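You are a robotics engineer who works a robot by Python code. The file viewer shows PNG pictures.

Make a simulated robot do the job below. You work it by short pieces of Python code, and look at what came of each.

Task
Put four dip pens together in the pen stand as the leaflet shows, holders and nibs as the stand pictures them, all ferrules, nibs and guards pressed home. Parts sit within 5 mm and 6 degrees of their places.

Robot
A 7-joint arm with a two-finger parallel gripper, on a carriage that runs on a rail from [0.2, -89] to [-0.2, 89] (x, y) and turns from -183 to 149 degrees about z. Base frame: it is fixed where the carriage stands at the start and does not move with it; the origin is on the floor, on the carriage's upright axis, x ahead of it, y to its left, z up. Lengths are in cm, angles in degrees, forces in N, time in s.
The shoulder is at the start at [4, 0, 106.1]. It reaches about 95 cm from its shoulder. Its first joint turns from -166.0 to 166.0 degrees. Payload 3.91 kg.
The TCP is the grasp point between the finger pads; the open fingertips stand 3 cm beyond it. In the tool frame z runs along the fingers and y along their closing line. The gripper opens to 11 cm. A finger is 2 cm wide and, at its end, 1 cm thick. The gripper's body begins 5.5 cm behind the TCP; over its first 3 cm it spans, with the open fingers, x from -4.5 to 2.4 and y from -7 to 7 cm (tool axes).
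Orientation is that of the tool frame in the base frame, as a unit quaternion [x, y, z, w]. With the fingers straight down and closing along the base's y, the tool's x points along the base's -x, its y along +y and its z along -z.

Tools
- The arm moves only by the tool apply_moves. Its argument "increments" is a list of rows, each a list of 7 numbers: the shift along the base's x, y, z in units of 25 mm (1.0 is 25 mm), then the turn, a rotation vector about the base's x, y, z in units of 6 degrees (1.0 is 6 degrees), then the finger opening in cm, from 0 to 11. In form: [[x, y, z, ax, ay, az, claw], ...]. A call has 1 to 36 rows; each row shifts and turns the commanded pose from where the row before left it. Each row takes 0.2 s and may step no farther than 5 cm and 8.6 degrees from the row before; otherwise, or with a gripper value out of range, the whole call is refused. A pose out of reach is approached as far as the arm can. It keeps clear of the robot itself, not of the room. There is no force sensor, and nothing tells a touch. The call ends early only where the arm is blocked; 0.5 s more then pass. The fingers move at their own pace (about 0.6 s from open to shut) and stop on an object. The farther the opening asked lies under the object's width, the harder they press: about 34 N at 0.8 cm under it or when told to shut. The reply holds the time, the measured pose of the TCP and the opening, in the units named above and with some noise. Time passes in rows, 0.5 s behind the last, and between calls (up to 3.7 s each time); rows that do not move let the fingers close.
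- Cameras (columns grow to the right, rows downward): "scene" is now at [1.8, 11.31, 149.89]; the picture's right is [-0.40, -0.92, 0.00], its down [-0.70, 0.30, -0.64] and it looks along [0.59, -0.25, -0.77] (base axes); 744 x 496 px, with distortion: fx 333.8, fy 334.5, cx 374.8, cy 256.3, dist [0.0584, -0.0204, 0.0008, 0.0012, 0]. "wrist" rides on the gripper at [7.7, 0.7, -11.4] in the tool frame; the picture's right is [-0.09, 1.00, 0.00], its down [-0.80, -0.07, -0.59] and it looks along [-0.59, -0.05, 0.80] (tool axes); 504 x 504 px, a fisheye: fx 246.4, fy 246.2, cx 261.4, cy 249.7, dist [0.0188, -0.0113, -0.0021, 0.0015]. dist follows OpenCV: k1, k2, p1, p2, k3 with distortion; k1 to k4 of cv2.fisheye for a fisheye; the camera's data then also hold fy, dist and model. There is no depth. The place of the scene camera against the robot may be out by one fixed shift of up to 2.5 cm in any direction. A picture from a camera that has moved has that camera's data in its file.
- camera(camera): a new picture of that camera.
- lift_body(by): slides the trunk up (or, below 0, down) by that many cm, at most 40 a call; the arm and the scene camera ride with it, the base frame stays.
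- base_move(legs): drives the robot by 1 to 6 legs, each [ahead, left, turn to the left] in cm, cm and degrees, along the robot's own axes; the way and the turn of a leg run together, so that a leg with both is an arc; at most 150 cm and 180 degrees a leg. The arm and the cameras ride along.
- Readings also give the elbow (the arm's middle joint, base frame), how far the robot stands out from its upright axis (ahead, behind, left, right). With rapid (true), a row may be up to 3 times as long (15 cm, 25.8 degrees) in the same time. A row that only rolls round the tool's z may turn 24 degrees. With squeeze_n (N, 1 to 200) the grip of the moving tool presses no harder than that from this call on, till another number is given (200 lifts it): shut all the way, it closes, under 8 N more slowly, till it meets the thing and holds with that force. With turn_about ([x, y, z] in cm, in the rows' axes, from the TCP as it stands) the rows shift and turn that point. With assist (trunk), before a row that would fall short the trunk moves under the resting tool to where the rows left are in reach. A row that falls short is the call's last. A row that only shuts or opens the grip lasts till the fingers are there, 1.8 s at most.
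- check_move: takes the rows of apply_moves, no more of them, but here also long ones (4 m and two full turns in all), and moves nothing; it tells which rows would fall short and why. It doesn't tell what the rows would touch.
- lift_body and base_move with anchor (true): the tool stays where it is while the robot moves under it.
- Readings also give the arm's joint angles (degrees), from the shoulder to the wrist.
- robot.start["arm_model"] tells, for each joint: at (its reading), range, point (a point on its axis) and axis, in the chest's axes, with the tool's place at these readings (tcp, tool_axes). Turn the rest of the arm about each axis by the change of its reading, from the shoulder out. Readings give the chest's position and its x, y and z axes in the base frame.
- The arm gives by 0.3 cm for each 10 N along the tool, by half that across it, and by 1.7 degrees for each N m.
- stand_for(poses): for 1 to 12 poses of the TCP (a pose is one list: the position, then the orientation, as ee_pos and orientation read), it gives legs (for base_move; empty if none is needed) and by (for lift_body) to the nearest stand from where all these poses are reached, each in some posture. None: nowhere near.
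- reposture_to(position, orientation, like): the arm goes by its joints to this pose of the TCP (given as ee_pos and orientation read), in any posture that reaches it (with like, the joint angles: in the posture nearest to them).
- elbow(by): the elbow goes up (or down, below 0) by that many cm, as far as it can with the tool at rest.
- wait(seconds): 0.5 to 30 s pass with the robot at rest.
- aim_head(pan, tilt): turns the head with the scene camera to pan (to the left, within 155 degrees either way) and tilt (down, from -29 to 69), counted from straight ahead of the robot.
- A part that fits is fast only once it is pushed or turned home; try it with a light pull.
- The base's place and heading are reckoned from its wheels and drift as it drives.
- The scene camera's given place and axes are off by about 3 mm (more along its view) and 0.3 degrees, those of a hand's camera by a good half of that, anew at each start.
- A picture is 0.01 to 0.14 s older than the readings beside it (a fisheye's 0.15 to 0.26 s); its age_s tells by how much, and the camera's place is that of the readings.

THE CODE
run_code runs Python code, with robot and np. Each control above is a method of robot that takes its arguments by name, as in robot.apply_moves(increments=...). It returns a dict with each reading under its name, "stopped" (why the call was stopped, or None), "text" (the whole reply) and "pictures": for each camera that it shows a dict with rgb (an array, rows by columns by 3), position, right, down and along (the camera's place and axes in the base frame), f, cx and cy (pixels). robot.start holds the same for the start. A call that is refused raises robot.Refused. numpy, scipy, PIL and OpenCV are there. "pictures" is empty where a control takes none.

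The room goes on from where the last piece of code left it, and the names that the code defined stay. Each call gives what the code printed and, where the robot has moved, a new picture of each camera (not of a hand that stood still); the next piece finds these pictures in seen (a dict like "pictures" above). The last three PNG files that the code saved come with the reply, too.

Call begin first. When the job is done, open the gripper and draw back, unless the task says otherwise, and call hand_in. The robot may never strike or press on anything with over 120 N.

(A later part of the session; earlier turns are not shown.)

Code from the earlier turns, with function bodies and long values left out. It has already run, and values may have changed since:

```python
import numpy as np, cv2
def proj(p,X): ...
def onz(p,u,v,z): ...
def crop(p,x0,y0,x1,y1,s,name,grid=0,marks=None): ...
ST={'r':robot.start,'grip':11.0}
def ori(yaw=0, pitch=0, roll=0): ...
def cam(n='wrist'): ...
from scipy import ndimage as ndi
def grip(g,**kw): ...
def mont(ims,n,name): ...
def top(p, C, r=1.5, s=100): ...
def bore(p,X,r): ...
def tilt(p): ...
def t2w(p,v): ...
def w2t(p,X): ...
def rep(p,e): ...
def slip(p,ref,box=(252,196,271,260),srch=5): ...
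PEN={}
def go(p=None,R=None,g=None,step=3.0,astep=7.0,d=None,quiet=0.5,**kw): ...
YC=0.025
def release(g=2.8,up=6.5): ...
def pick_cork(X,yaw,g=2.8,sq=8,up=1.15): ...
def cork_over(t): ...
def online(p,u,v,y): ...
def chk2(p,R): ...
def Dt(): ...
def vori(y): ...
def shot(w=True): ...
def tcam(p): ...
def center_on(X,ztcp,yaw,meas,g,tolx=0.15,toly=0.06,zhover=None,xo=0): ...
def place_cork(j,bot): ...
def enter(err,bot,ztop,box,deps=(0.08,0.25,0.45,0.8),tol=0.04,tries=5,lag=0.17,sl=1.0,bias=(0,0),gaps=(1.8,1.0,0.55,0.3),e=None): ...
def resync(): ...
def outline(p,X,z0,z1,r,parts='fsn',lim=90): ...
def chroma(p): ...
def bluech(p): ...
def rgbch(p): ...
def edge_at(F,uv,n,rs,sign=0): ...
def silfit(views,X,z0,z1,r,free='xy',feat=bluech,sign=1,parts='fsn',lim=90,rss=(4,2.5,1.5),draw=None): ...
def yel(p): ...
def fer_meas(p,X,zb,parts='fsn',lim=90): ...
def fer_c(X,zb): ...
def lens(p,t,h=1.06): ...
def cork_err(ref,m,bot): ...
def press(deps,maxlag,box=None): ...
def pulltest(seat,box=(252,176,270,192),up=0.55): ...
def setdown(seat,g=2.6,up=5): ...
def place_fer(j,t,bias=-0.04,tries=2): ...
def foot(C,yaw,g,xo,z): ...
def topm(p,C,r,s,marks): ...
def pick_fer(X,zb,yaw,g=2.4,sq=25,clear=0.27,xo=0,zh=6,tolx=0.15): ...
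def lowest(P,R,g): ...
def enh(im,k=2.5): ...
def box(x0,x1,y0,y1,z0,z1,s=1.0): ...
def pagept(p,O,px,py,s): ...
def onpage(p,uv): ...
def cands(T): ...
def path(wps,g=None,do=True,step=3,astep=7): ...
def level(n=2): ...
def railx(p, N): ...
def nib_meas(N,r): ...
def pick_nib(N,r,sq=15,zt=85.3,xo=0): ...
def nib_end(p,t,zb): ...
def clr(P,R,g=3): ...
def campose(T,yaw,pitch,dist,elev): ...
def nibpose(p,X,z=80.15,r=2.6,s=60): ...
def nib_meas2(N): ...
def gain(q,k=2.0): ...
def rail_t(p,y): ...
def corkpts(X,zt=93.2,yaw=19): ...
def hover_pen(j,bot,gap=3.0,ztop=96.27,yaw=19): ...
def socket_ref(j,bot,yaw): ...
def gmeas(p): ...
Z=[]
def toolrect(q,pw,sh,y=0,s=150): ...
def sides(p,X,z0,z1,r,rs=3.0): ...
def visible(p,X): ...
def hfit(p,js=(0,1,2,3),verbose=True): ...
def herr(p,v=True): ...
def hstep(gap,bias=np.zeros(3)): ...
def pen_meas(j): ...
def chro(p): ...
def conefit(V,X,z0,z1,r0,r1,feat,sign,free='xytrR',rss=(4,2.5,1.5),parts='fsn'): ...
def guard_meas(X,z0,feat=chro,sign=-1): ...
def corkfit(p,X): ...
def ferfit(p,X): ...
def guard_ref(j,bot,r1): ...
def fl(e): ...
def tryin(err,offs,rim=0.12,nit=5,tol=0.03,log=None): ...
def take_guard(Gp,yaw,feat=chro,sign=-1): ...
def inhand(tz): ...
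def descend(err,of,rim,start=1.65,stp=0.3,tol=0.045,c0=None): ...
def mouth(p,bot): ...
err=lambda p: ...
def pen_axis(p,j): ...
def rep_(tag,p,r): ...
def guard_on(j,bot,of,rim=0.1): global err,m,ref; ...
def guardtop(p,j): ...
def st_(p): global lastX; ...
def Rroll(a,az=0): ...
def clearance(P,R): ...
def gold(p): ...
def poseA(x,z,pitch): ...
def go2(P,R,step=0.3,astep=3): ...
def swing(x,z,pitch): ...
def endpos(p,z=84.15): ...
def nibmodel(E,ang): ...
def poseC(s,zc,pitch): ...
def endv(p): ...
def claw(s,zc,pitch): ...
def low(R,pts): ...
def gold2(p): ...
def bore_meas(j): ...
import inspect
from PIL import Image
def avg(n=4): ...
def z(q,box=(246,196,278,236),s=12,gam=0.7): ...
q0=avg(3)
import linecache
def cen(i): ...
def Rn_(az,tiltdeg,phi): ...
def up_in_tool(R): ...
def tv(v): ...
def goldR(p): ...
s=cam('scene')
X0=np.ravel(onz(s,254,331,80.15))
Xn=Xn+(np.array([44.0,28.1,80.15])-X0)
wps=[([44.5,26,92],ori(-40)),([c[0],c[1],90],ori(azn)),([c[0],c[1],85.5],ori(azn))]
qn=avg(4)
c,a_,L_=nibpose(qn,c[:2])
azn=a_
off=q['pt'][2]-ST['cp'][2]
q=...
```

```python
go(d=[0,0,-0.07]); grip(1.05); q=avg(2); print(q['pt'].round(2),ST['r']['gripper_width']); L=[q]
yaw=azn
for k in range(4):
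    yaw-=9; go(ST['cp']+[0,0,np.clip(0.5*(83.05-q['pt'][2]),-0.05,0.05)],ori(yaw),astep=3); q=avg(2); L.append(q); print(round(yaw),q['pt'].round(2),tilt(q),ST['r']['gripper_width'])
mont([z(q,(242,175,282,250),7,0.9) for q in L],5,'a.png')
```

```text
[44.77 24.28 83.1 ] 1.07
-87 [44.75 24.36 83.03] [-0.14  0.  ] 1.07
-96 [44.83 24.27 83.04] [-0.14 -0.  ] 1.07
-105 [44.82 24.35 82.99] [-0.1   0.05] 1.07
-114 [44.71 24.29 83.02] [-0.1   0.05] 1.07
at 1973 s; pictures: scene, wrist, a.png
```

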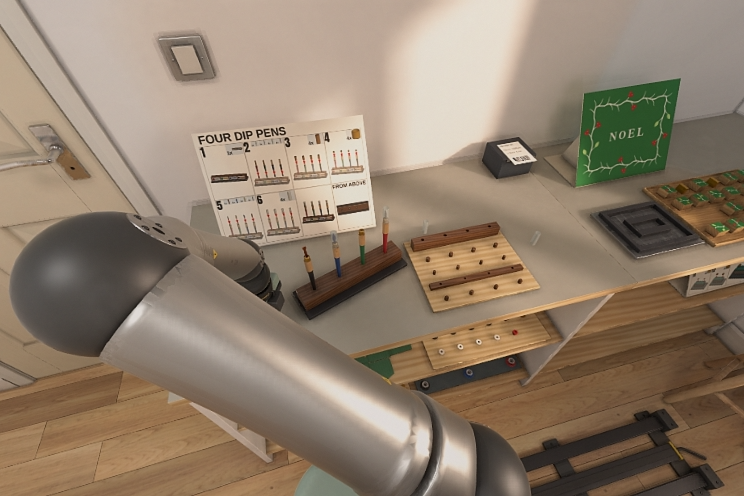

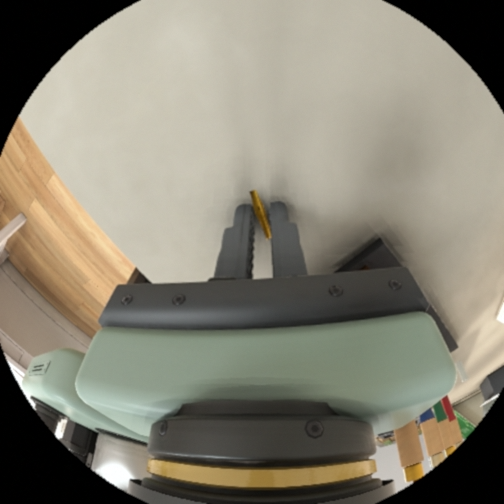

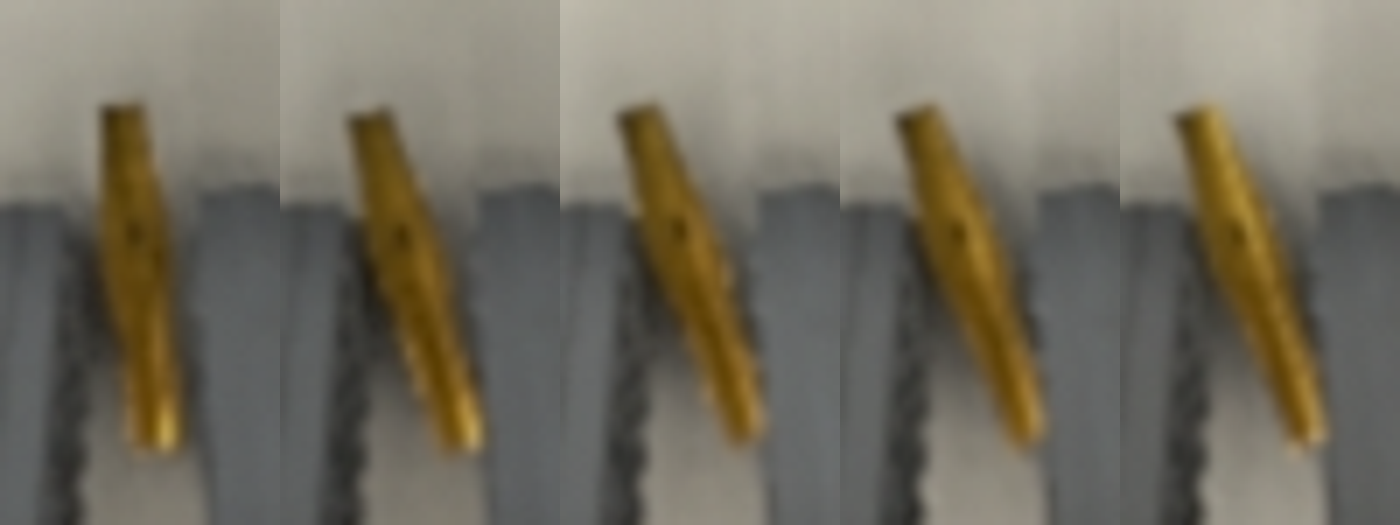

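```python
L=[q]
for k in range(4):
    yaw-=9; side_=np.array([np.cos(np.radians(yaw-90)),np.sin(np.radians(yaw-90)),0])
    P_=ST['cp']+side_*0.7+[0,0,np.clip(0.5*(83.05-q['pt'][2]),-0.05,0.05)]; cl=clearance(P_,ori(yaw)); assert cl[2]>2.5
    go(P_,ori(yaw),astep=3,step=0.25); q=avg(2); L.append(q); print(round(yaw),q['pt'].round(2),tilt(q),cl.round(1),ST['r']['joint angles'][-1])
mont([z(q,(242,175,282,250),7,0.9) for q in L],5,'a.png')
```

```text
-123 [44.15 24.74 83.  ] [0.05 0.12] [14.5  0.1  3.1  4. ] 113.3
-132 [43.64 25.22 82.93] [-0.05  0.15] [14.   0.1  4.   4.1] 121.9
-141 [43.19 25.59 83.22] [0.04 0.2 ] [13.6  0.2  5.4  4.3] 130.1
-150 [42.86 26.31 83.11] [0.16 0.42] [13.4  0.1  6.4  4.7] 139.0
at 1979 s; pictures: scene, wrist, a.png
```

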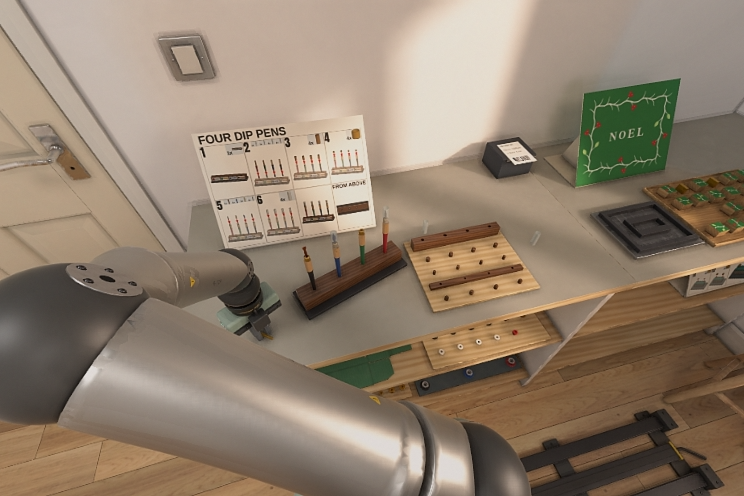

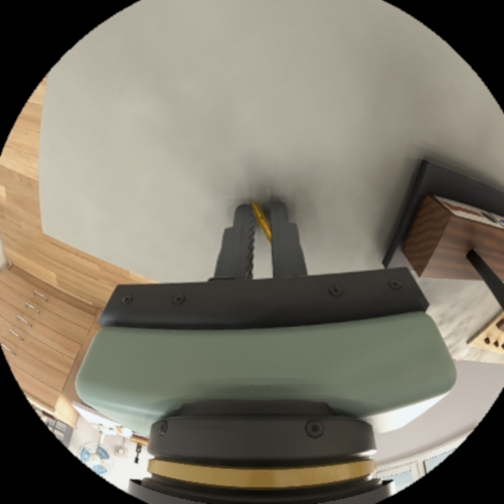

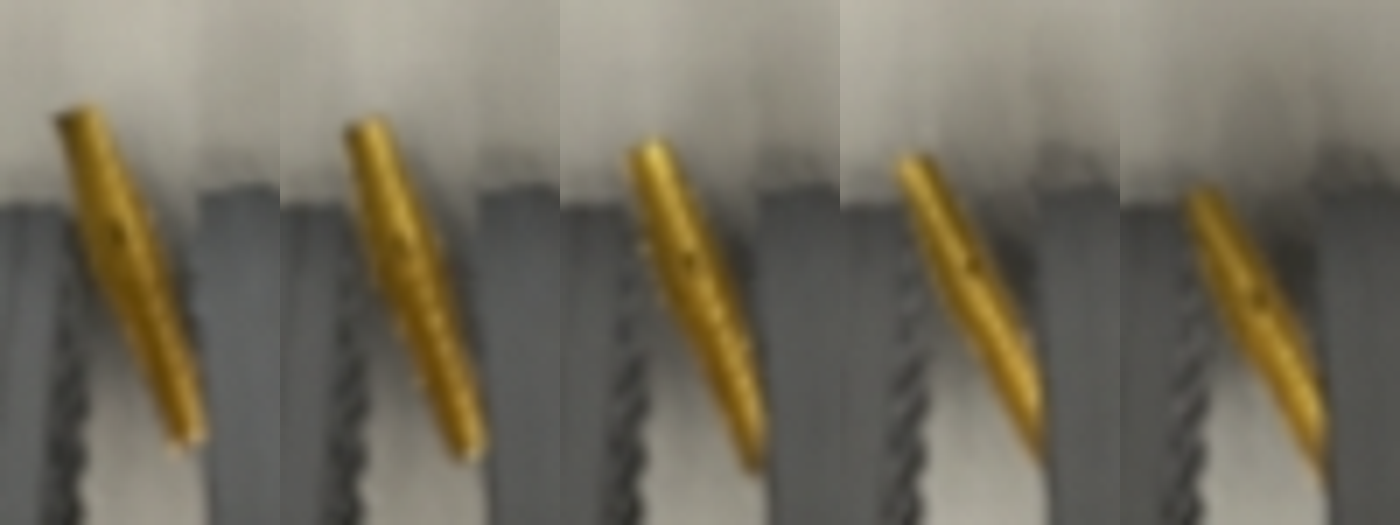

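```python
go(d=[0,0,0.1]); grip(2.6); qa=avg(2); go(d=[0,0,3],step=0.6); qn=avg(3)
Xn=t2w(qn,[0.8,0.3,0]); c,a_,L_=nibpose(qn,Xn[:2]); print(c,a_,L_,ST['r']['joint angles'],ST['r']['elbow'],ST['r']['chest position'])
mont([z(qa,(232,175,292,260),8,0.9),z(qn,(232,165,292,250),8,0.9)],2,'a.png')
```

```text
[42.24712281 25.86671517 80.15      ] 50.006492949502594 3.7687628782431988 [-72.6, 47.1, -49.9, 113.7, 52.7, 45.2, 140.8] [15.43, 27.21, 130.35] [0.04, 0.08, 106.22]
at 1983 s; pictures: scene, wrist, a.png
```

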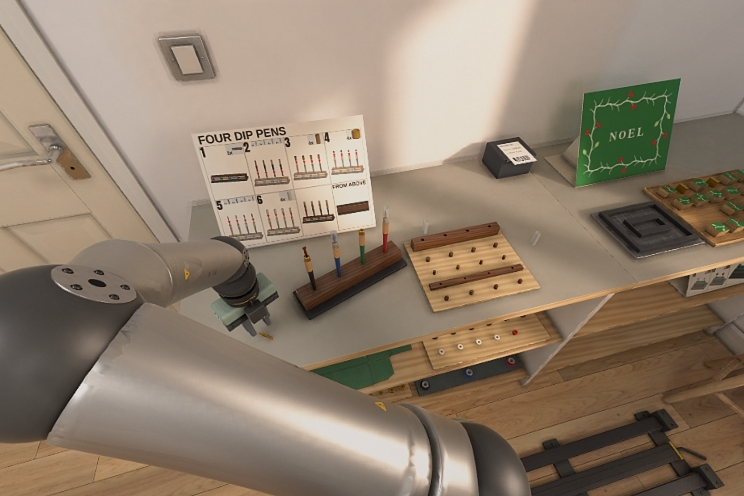

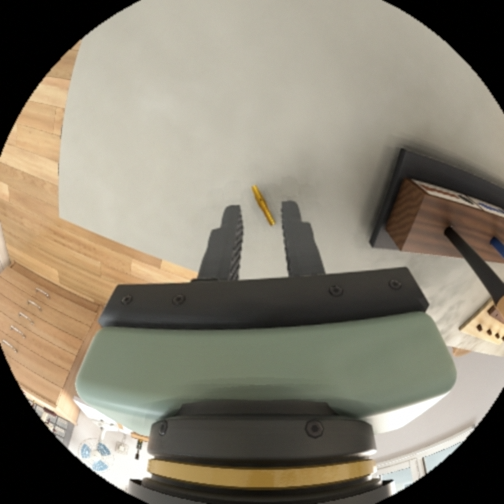

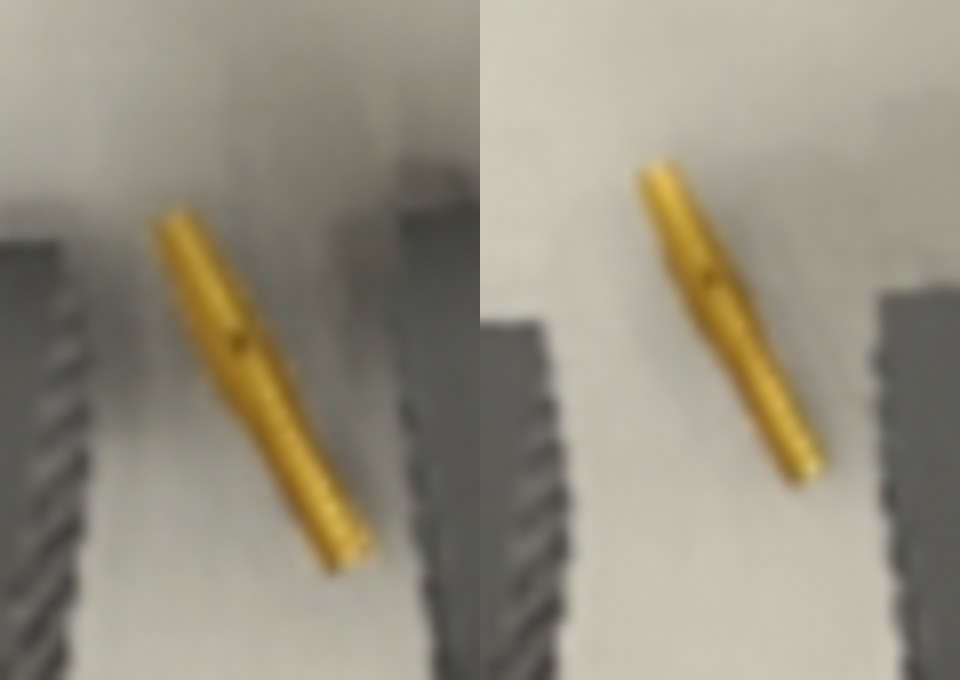

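```python
wps=[([42.5,26.5,106],ori(-150)),([42.5,26.5,110],ori(-60)),([43,26,112],ori(0))]
for P_,R_ in wps: print(clearance(P_,R_).round(1))
assert path(wps,g=2.0,step=3,astep=7); print(ST['r']['joint angles'])
r=robot.reposture_to(position=list(ST['cp']),orientation=list(ori(0).as_quat()),like=[-31,20,0,85,0,75,31]); ST['r']=r
p=resync(); go(ST['cp'],ori(0),quiet=1.5); print(ST['r']['joint angles'],ST['r']['chest position'])
azn=a_
wps=[([c[0],c[1],104],ori(azn)),([c[0],c[1],86.5],ori(azn))]
for P_,R_ in wps+[([c[0]+0.3,c[1]+0.3,83],ori(azn))]: print(clearance(P_,R_).round(1))
assert path(wps,step=2.5,astep=7)
p=level(); qn=avg(3); c,a_,L_=nibpose(qn,c[:2]); print(c,a_,L_,ST['r']['joint angles']); azn=a_
pb,t=center_on(c,83.6,azn,gmeas,2.0,zhover=85.3,toly=0.06,xo=-0.45,tolx=0.08)
qn=avg(4)
mont([z(Z[0],(246,170,278,240),12,0.9),z(q0,(246,170,278,240),12,0.9),z(qn,(246,170,278,240),12,0.9)],3,'a.png')
```

```text
[13.6 23.  12.6 20.4]
[16.  27.  14.9 24.3]
[17.8 29.  14.5 25.7]
every row is in reach
[-66.0, 15.7, -38.8, 99.2, 10.3, 68.6, 24.8]
[-38.6, 12.8, -5.6, 99.3, 1.1, 68.0, 33.1] [0.02, 0.08, 106.21]
[16.3 21.  11.3 18.3]
[16.3  3.5  5.9  7.9]
[16.   0.   6.1  4.9]
every row is in reach
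tilt [-0.38 -0.12]
[42.21880036 25.82776788 80.15      ] 50.700078329838604 3.747820056144996 [-32.4, 33.7, 2.0, 115.0, -1.8, 31.7, -14.3]
   nib [42.3  25.79 80.15] 50.6 3.77
   nib [42.26 25.8  80.15] 50.8 3.78
feature in tool [-0.489  0.056 -3.632] z 83.78 [-0.32 -0.04]
   nib [42.2  25.88 80.15] 50.6 3.78
feature in tool [-0.473  0.053 -3.56 ] z 83.71 [-0.32  0.05]
at 2004 s; pictures: scene, wrist, a.png
```

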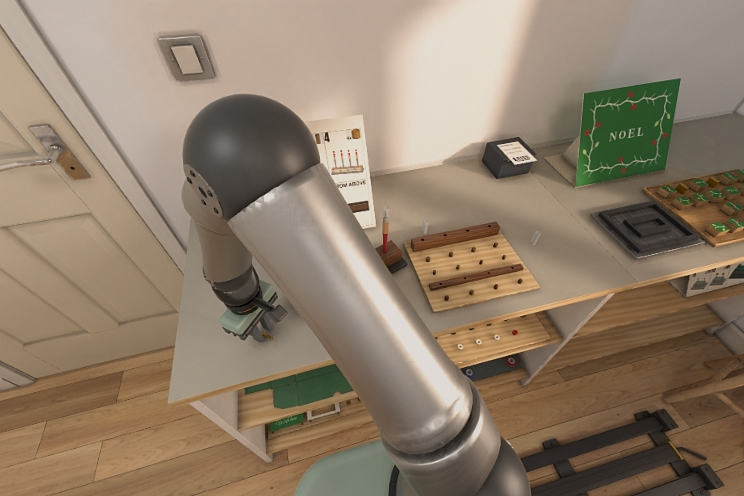

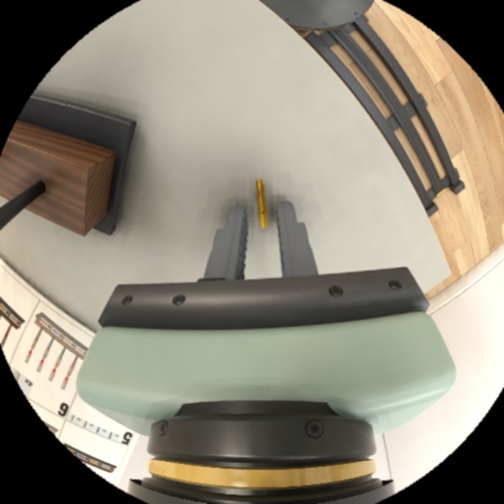

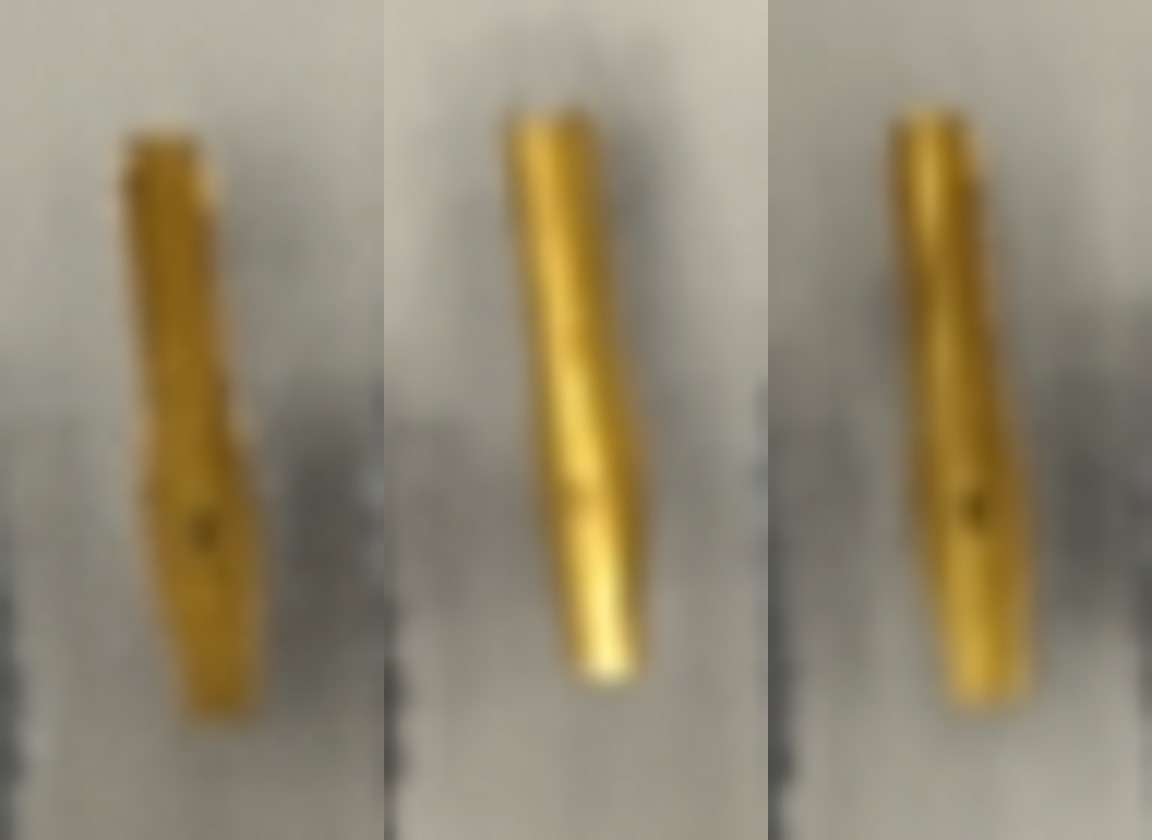

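```python
off=qn['pt'][2]-ST['cp'][2]; t=w2t(qn,gmeas(qn)); d=t2w(qn,[t[0]+0.45,t[1]-YC,0])-qn['pt']; cpx=ST['cp'][:2]+d[:2]*0.8; Z2=[qn]
for zc in (83.4,83.15,83.0,82.88):
    go([cpx[0],cpx[1],zc-off],step=0.3,quiet=1.0); q=avg(4); Z2.append(q); print(zc,'real',q['pt'][2].round(3),'lag',(q['pt'][2]-zc).round(3),tilt(q),w2t(q,gmeas(q)).round(3),slip(q,Z2[-2],(252,176,272,200),srch=4))
```

```text
nib [42.2  25.88 80.15] 50.6 3.78
   nib [42.24 25.85 80.15] 50.6 3.79
83.4 real 83.422 lag 0.022 [-0.37 -0.04] [-0.493  0.055 -3.275] (0.0, 1.6, 0.99)
   nib [42.23 25.85 80.15] 50.5 3.79
83.15 real 83.122 lag -0.028 [-0.35  0.05] [-0.499  0.057 -2.974] (0.0, 1.6, 1.0)
   nib [42.23 25.85 80.15] 50.6 3.77
83.0 real 82.992 lag -0.008 [-0.25 -0.05] [-0.52   0.055 -2.844] (0.0, 0.4, 1.0)
   nib [42.23 25.86 80.15] 50.6 3.77
82.88 real 82.986 lag 0.106 [-0.17 -0.05] [-0.519  0.055 -2.838] (0.0, 0.0, 1.0)
at 2008 s; pictures: scene, wrist
```

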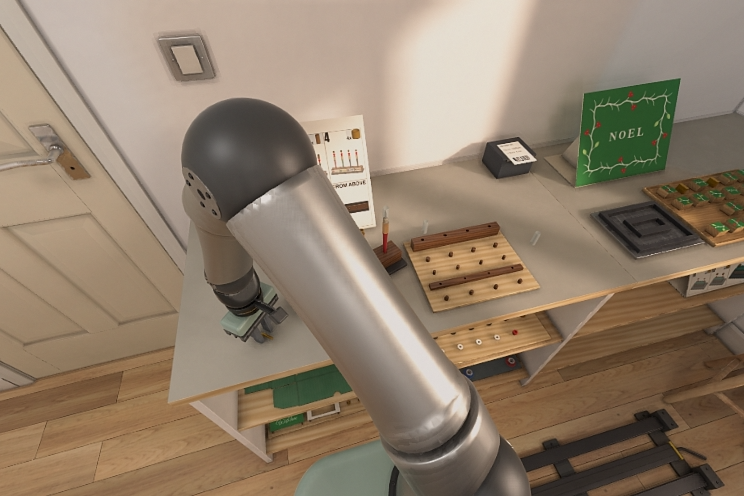

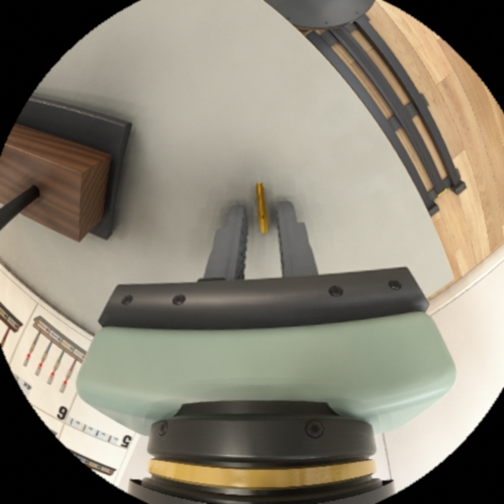

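```python
go([cpx[0],cpx[1],83.11-off],step=0.3); q=avg(4); print(q['pt'][2].round(3),tilt(q),w2t(q,gmeas(q)).round(3),slip(q,Z2[-1],(252,176,272,200),srch=4)); qa=q
```

```text
nib [42.23 25.85 80.15] 50.6 3.76
82.994 [-0.34 -0.04] [-0.511  0.053 -2.846] (0.0, 0.0, 1.0)
at 2009 s; pictures: scene, wrist
```

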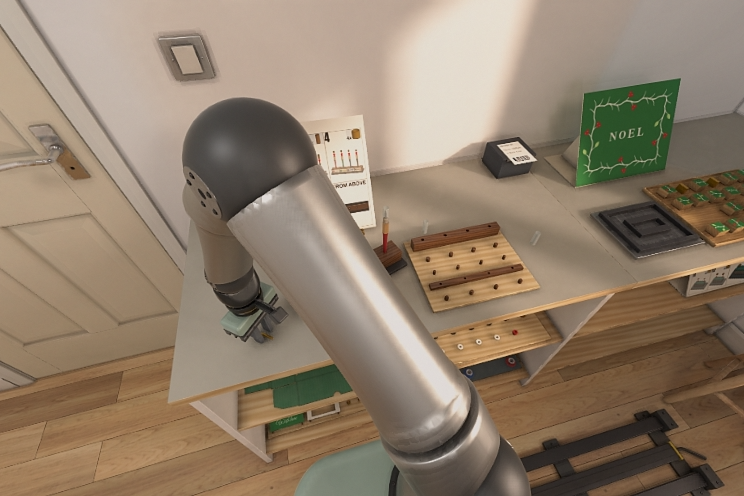

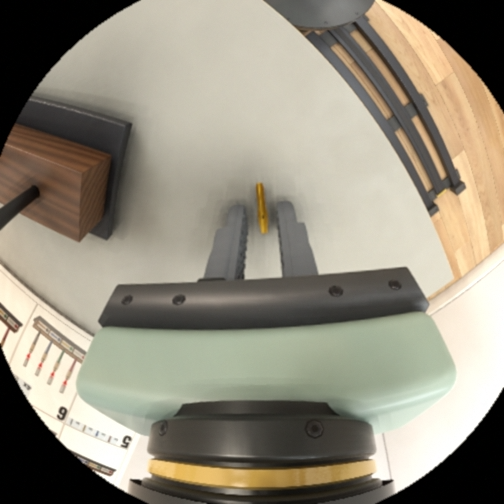

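```python
go(d=[0,0,0.10],step=0.3); q=avg(4); print(q['pt'][2].round(3),tilt(q),w2t(q,gmeas(q)).round(3),slip(q,Z2[-1],(252,176,272,200),srch=4)); qa=q
```

```text
nib [42.22 25.81 80.15] 50.6 3.82
83.211 [-0.33  0.  ] [-0.465  0.058 -3.063] (0.0, -0.6, 0.99)
at 2010 s; pictures: scene, wrist
```

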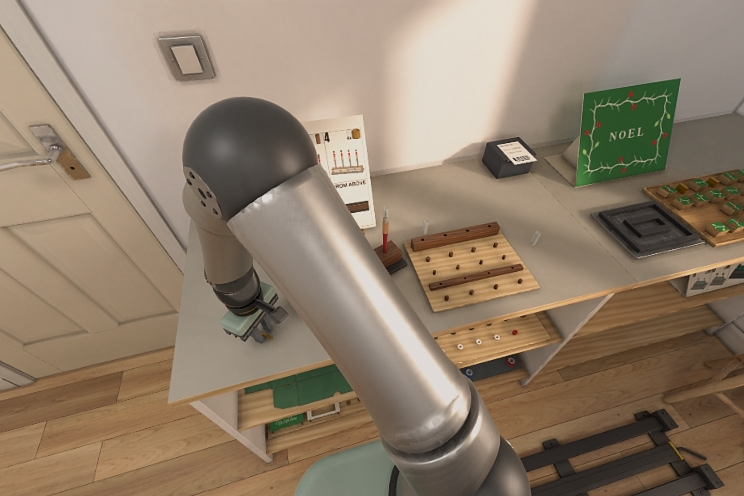

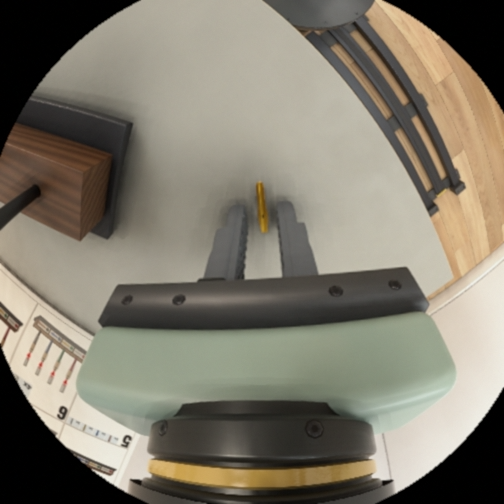

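```python
go(d=[0,0,-0.07],step=0.3); q=avg(5); print(q['pt'][2].round(3),tilt(q),w2t(q,gmeas(q)).round(3),slip(q,Z2[-1],(252,176,272,200),srch=4)); qa=q
```

```text
nib [42.29 25.85 80.15] 50.5 3.78
83.023 [-0.28 -0.01] [-0.513  0.06  -2.875] (0.0, -0.2, 1.0)
at 2011 s; pictures: scene, wrist
```

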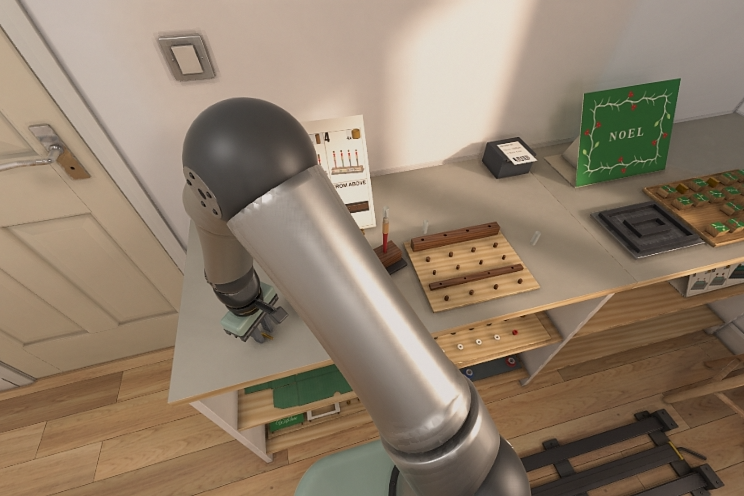

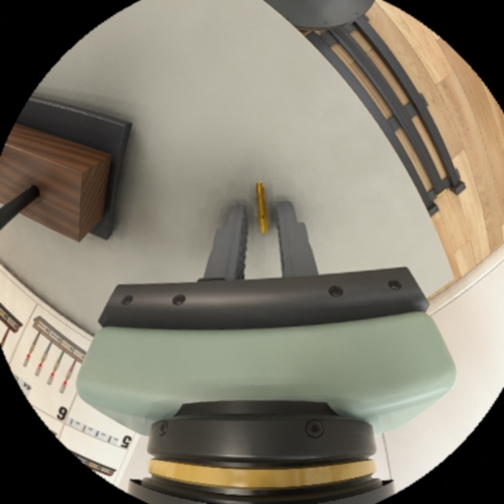

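```python
grip(0,squeeze_n=6); print(ST['r']['gripper_width']); p0=avg(3); print(p0['pt'].round(2),ST['r']['gripper_width'])
robot.wait(seconds=2); p0b=avg(2); print(ST['r']['gripper_width'])
mont([z(q,(242,170,282,245),11,0.9) for q in (qa,p0,p0b)],3,'a.png')
```

```text
0.51
[42.67 26.2  83.02] 0.41
0.53
at 2015 s; pictures: scene, wrist, a.png
```

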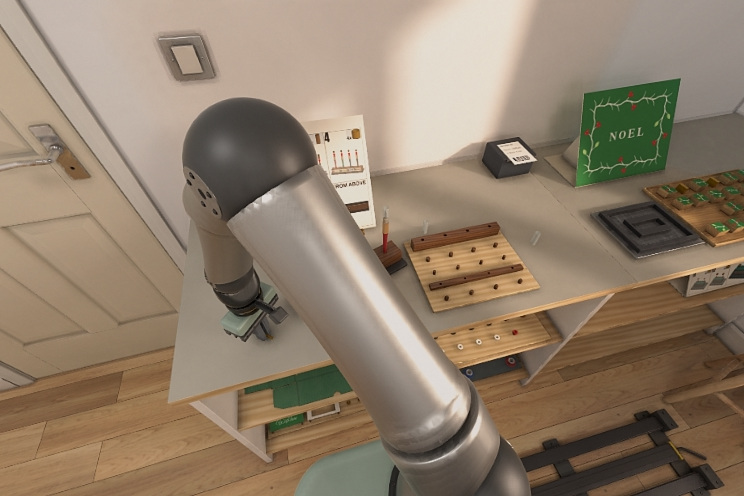

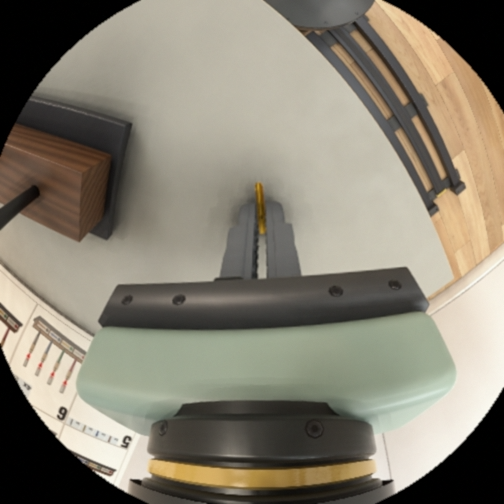

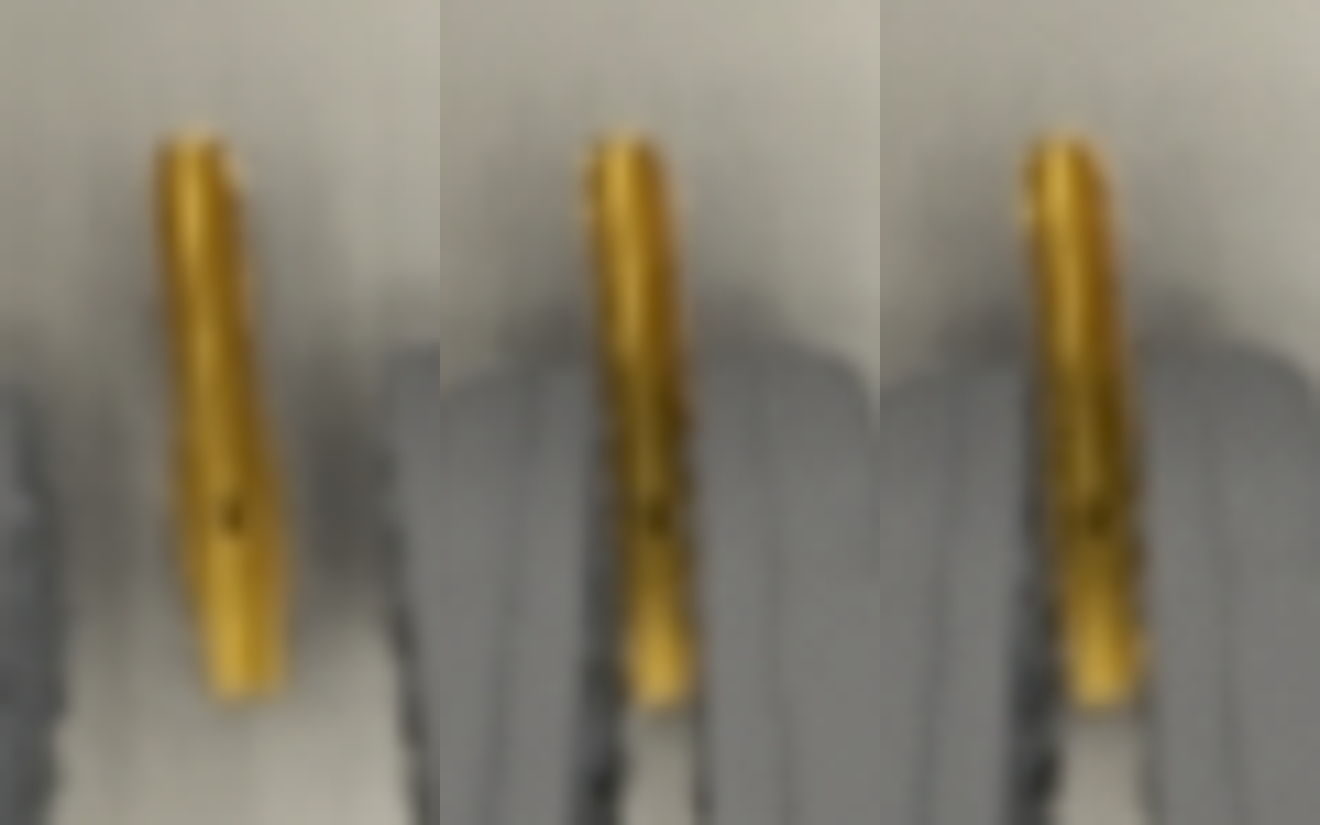

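```python
L=[]
for k in range(10):
    r=robot.wait(seconds=0.6); p=shot(False); L.append(p); print(r['gripper_width'],p['w'] if 'w' in p else None,end=' | ')
mont([z(q,(248,175,276,240),9,0.9) for q in L],5,'a.png')
```

```text
0.53 0.53 | 0.53 0.53 | 0.53 0.53 | 0.53 0.53 | 0.53 0.53 | 0.53 0.53 | 0.53 0.53 | 0.53 0.53 | 0.53 0.53 | 0.53 0.53 |
at 2021 s; pictures: scene, wrist, a.png
```

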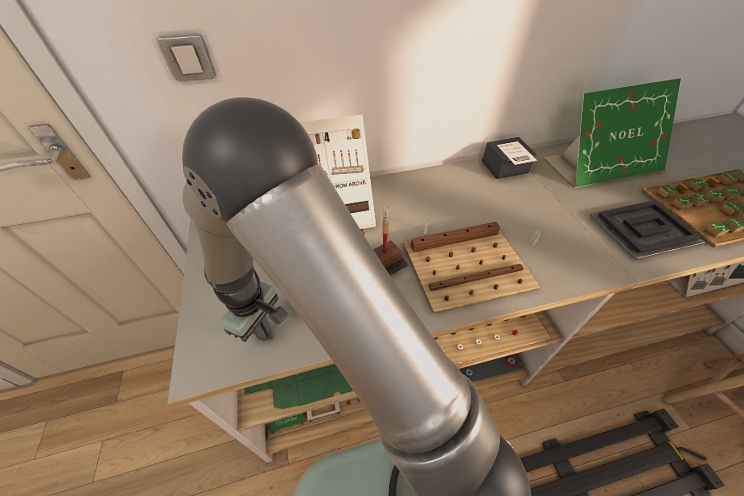

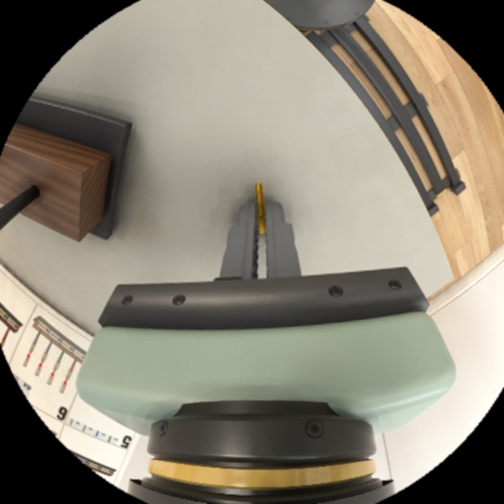

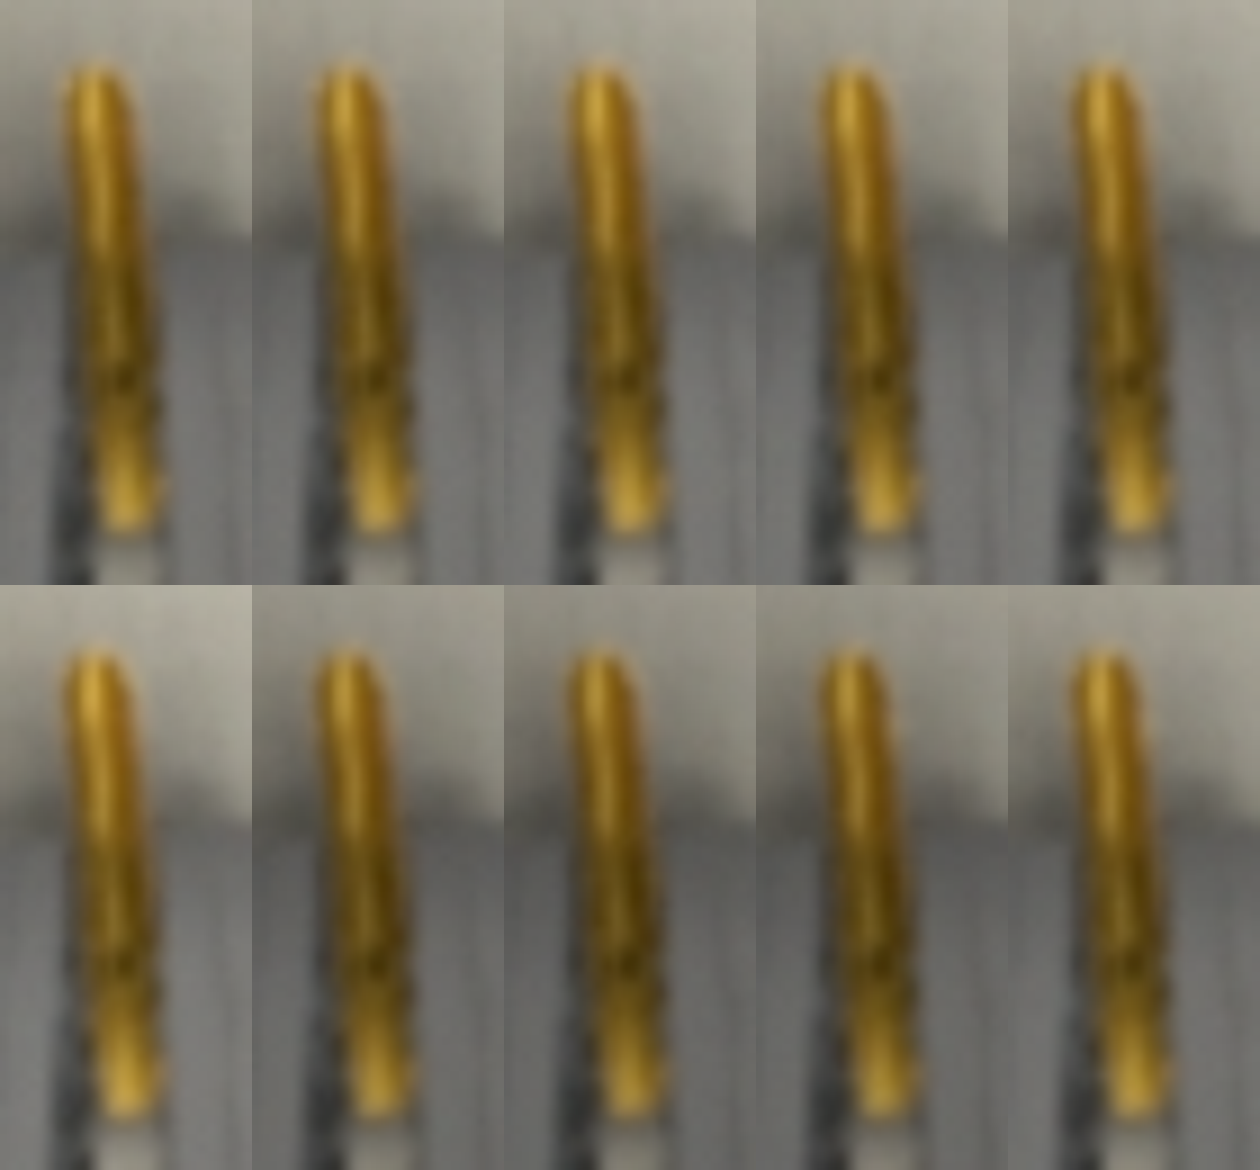

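```python
go(d=[0,0,0.4],step=0.15); p1=avg(3); L=[p1]; print(ST['r']['gripper_width'],slip(p1,p0b,(252,176,270,200),srch=4))
for k in range(4):
    go(d=[1.0,1.0,0],step=0.7); go(d=[-1.0,-1.0,0],step=1.4); r=robot.wait(seconds=6); p=avg(3); L.append(p); print(r['gripper_width'],slip(p,p1,(252,176,270,200),srch=4),slip(p,p1,(257,212,269,238),srch=4))
mont([z(q,(248,175,276,240),9,0.9) for q in L],5,'a.png')
```

```text
0.53 (-0.2, 0.0, 0.96)
0.53 (0.0, -0.2, 0.99) (0.0, 0.0, 1.0)
0.53 (0.0, 0.0, 0.99) (0.0, 0.0, 1.0)
0.53 (0.0, 0.0, 0.99) (0.0, 0.0, 1.0)
0.53 (0.0, 0.0, 0.98) (0.0, 0.0, 1.0)
at 2055 s; pictures: scene, wrist, a.png
```

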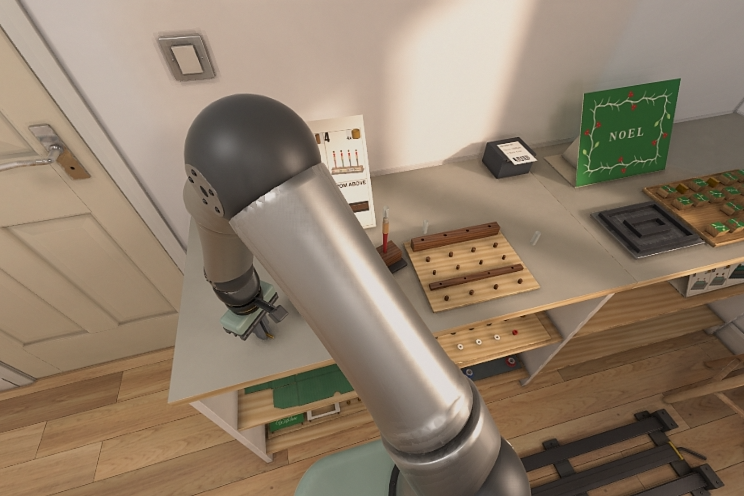

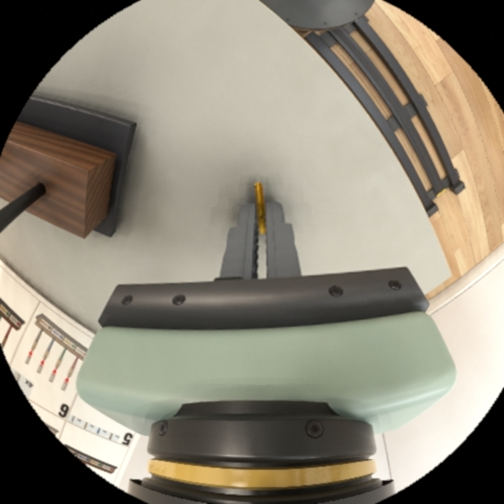

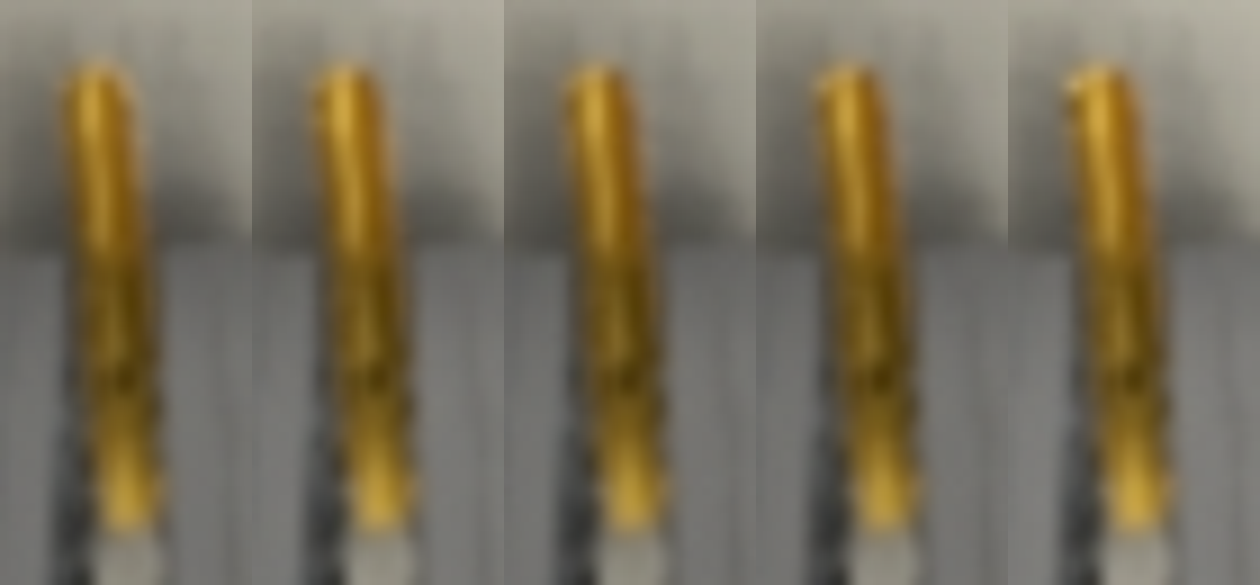

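```python
pN=avg(6); tq=tcam(pN)
xs_=np.arange(-3.2,1.8,0.01); ys_=np.arange(-0.8,0.8,0.01)
for zz in (-3.03,-2.83):
    P=np.stack(np.broadcast_arrays(xs_[:,None],ys_[None,:],zz),-1).reshape(-1,3)
    uv=proj(tq,P).reshape(len(xs_),len(ys_),2)
    im=np.stack([ndi.map_coordinates(pN['rgb'][...,k].astype(float),[uv[...,1],uv[...,0]],order=3) for k in range(3)],-1)
    B=im[...,2]
    for x in (-2.15,-1.9,-1.65,-1.4,-1.2):
        r_=B[np.abs(xs_-x)<0.1].mean(0); dg=ndi.gaussian_filter1d(r_,3,order=1); a1,a2=ys_[dg.argmin()],ys_[dg.argmax()]; print(x,a1.round(2),a2.round(2),((a1+a2)/2).round(3),end=' | ')
    col=B[:,np.abs(ys_-0.0)<0.12].mean(1); dg=ndi.gaussian_filter1d(col,3,order=1); print('\nends',zz,xs_[dg.argmin()].round(2),xs_[dg.argmax()].round(2))
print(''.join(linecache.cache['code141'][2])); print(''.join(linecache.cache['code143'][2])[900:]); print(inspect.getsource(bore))
```

```text
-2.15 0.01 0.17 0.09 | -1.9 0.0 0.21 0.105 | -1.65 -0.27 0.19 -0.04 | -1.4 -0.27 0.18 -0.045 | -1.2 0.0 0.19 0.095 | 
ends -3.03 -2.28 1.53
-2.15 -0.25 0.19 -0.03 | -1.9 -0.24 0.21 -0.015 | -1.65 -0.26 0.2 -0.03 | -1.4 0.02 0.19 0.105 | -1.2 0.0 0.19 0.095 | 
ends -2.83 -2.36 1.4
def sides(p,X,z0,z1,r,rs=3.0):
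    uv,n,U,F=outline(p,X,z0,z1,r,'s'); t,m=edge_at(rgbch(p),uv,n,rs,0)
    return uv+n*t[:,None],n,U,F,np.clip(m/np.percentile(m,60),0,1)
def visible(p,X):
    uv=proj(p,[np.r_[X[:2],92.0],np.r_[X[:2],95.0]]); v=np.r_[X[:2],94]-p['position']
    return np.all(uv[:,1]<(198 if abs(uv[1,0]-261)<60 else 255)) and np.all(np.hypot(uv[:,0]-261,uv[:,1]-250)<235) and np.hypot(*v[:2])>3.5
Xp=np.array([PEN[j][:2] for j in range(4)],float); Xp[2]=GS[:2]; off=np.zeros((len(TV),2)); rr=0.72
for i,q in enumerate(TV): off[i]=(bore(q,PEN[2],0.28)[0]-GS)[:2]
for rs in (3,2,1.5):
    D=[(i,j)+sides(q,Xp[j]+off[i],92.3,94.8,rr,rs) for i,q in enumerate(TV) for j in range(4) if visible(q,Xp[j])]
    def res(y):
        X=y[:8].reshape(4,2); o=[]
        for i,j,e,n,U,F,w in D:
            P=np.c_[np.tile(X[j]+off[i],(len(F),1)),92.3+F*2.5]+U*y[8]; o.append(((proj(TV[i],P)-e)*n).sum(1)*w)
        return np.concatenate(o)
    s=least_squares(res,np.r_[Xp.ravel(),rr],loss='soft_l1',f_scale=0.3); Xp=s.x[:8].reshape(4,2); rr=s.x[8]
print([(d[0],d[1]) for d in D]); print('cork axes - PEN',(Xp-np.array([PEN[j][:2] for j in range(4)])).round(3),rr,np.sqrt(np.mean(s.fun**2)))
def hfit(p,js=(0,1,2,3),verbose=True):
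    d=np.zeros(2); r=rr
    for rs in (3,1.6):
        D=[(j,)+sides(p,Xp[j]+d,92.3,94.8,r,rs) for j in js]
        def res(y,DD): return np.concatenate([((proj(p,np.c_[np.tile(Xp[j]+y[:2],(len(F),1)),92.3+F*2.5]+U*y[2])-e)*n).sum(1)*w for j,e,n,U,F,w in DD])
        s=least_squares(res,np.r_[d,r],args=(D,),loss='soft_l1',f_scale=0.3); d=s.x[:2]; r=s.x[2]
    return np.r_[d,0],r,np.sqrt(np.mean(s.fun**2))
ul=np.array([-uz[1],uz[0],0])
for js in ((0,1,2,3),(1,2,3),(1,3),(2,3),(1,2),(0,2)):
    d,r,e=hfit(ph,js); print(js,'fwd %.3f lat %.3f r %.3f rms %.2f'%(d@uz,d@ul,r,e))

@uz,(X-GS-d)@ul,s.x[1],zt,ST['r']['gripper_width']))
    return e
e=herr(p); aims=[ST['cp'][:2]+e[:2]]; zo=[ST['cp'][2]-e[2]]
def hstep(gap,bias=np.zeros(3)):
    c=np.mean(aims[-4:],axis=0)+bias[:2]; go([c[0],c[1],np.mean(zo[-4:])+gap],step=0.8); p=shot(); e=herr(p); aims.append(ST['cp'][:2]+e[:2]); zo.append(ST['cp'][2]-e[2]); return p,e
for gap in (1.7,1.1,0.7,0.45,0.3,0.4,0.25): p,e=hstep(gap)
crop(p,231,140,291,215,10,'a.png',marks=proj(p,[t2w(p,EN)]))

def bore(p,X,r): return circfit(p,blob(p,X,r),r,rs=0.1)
at 2056 s; pictures: scene, wrist
```

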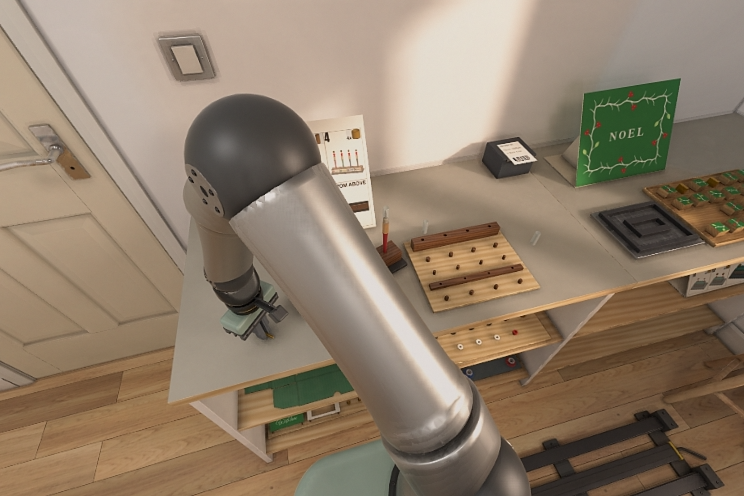

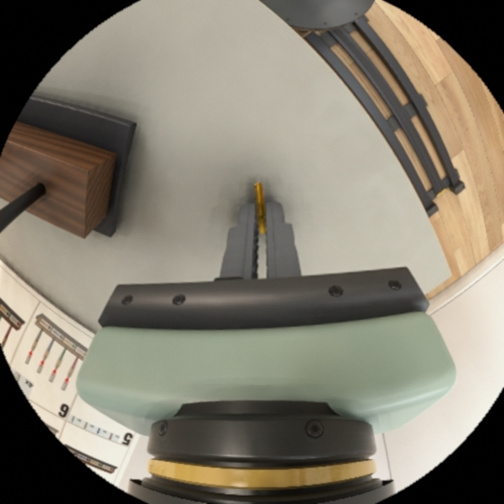

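```python
def held(p): return ST['r']['gripper_width'],slip(p,pN,(254,178,266,200),srch=4)
go(d=[0,0,3],step=1); 
wps=[([42.6,26.2,106],ori(50)),([50,6,106.5],ori(40))]
for P_,R_ in wps: print(clearance(P_,R_).round(1))
assert path(wps,step=2,astep=5); p=level(); print(held(p))
TV=[]
for yaw,back in ((60,2.2),(40,2.2),(19,2.2),(-20,2.2),(19,7.0),(19,2.2)):
    u=np.array([np.cos(np.radians(yaw)),np.sin(np.radians(yaw)),0])
    go(np.r_[PEN[2][:2],104.5]+u*back,ori(yaw),step=2,astep=6); q=shot(); TV.append(q); b_=bore(q,PEN[2],0.28); print(yaw,(b_[0]-PEN[2]).round(3),round(b_[1],2),tilt(q),held(q))
mont([np.array(crop(q,150,80,370,220,2,None)) for q in TV],3,'a.png')
for az in (19,25,30,35,40):
    u=np.array([np.cos(np.radians(az)),np.sin(np.radians(az)),0]); G_=np.r_[PEN[2][:2],97.5]-2.85*u
    print('az',az,clearance(G_,ori(az,90)).round(1)); path([([50,-1,109],ori(az,0)),(G_+[0,0,10],ori(az,45)),(G_+[0,0,6],ori(az,90)),(G_,ori(az,90))],do=False)
```

```text
[15.9 23.  12.1 20.2]
[ 8.8 23.5  3.3 18.9]
every row is in reach
tilt [ 0.02 -0.15]
(0.53, (0.2, 0.0, 0.63))
60 [0.045 0.003 0.   ] 0.27 [ 0.27 -0.23] (0.53, (-0.2, -0.6, 0.72))
40 [-0.021 -0.056  0.   ] 0.27 [ 0.11 -0.39] (0.53, (-0.2, -0.8, 0.77))
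19 [-0.065 -0.057  0.   ] 0.26 [-0.02 -0.4 ] (0.53, (0.0, -1.0, 0.68))
-20 [-0.021 -0.023  0.   ] 0.26 [-0.14 -0.3 ] (0.53, (0.4, 0.2, 0.48))
19 [0.045 0.054 0.   ] 0.24 [-0.2  -0.35] (0.53, (0.2, -1.0, 0.65))
19 [-0.016 -0.032  0.   ] 0.26 [-0.21 -0.28] (0.53, (0.0, -1.0, 0.67))
az 19 [12.7  6.7 -0.2  8.6]
every row is in reach
az 25 [12.5  6.7 -0.2  8.4]
every row is in reach
az 30 [12.4  6.7 -0.2  8.1]
every row is in reach
az 35 [12.3  6.7 -0.2  7.7]
every row is in reach
az 40 [12.2  6.7 -0.2  7.2]
every row is in reach
at 2076 s; pictures: scene, wrist, a.png
```

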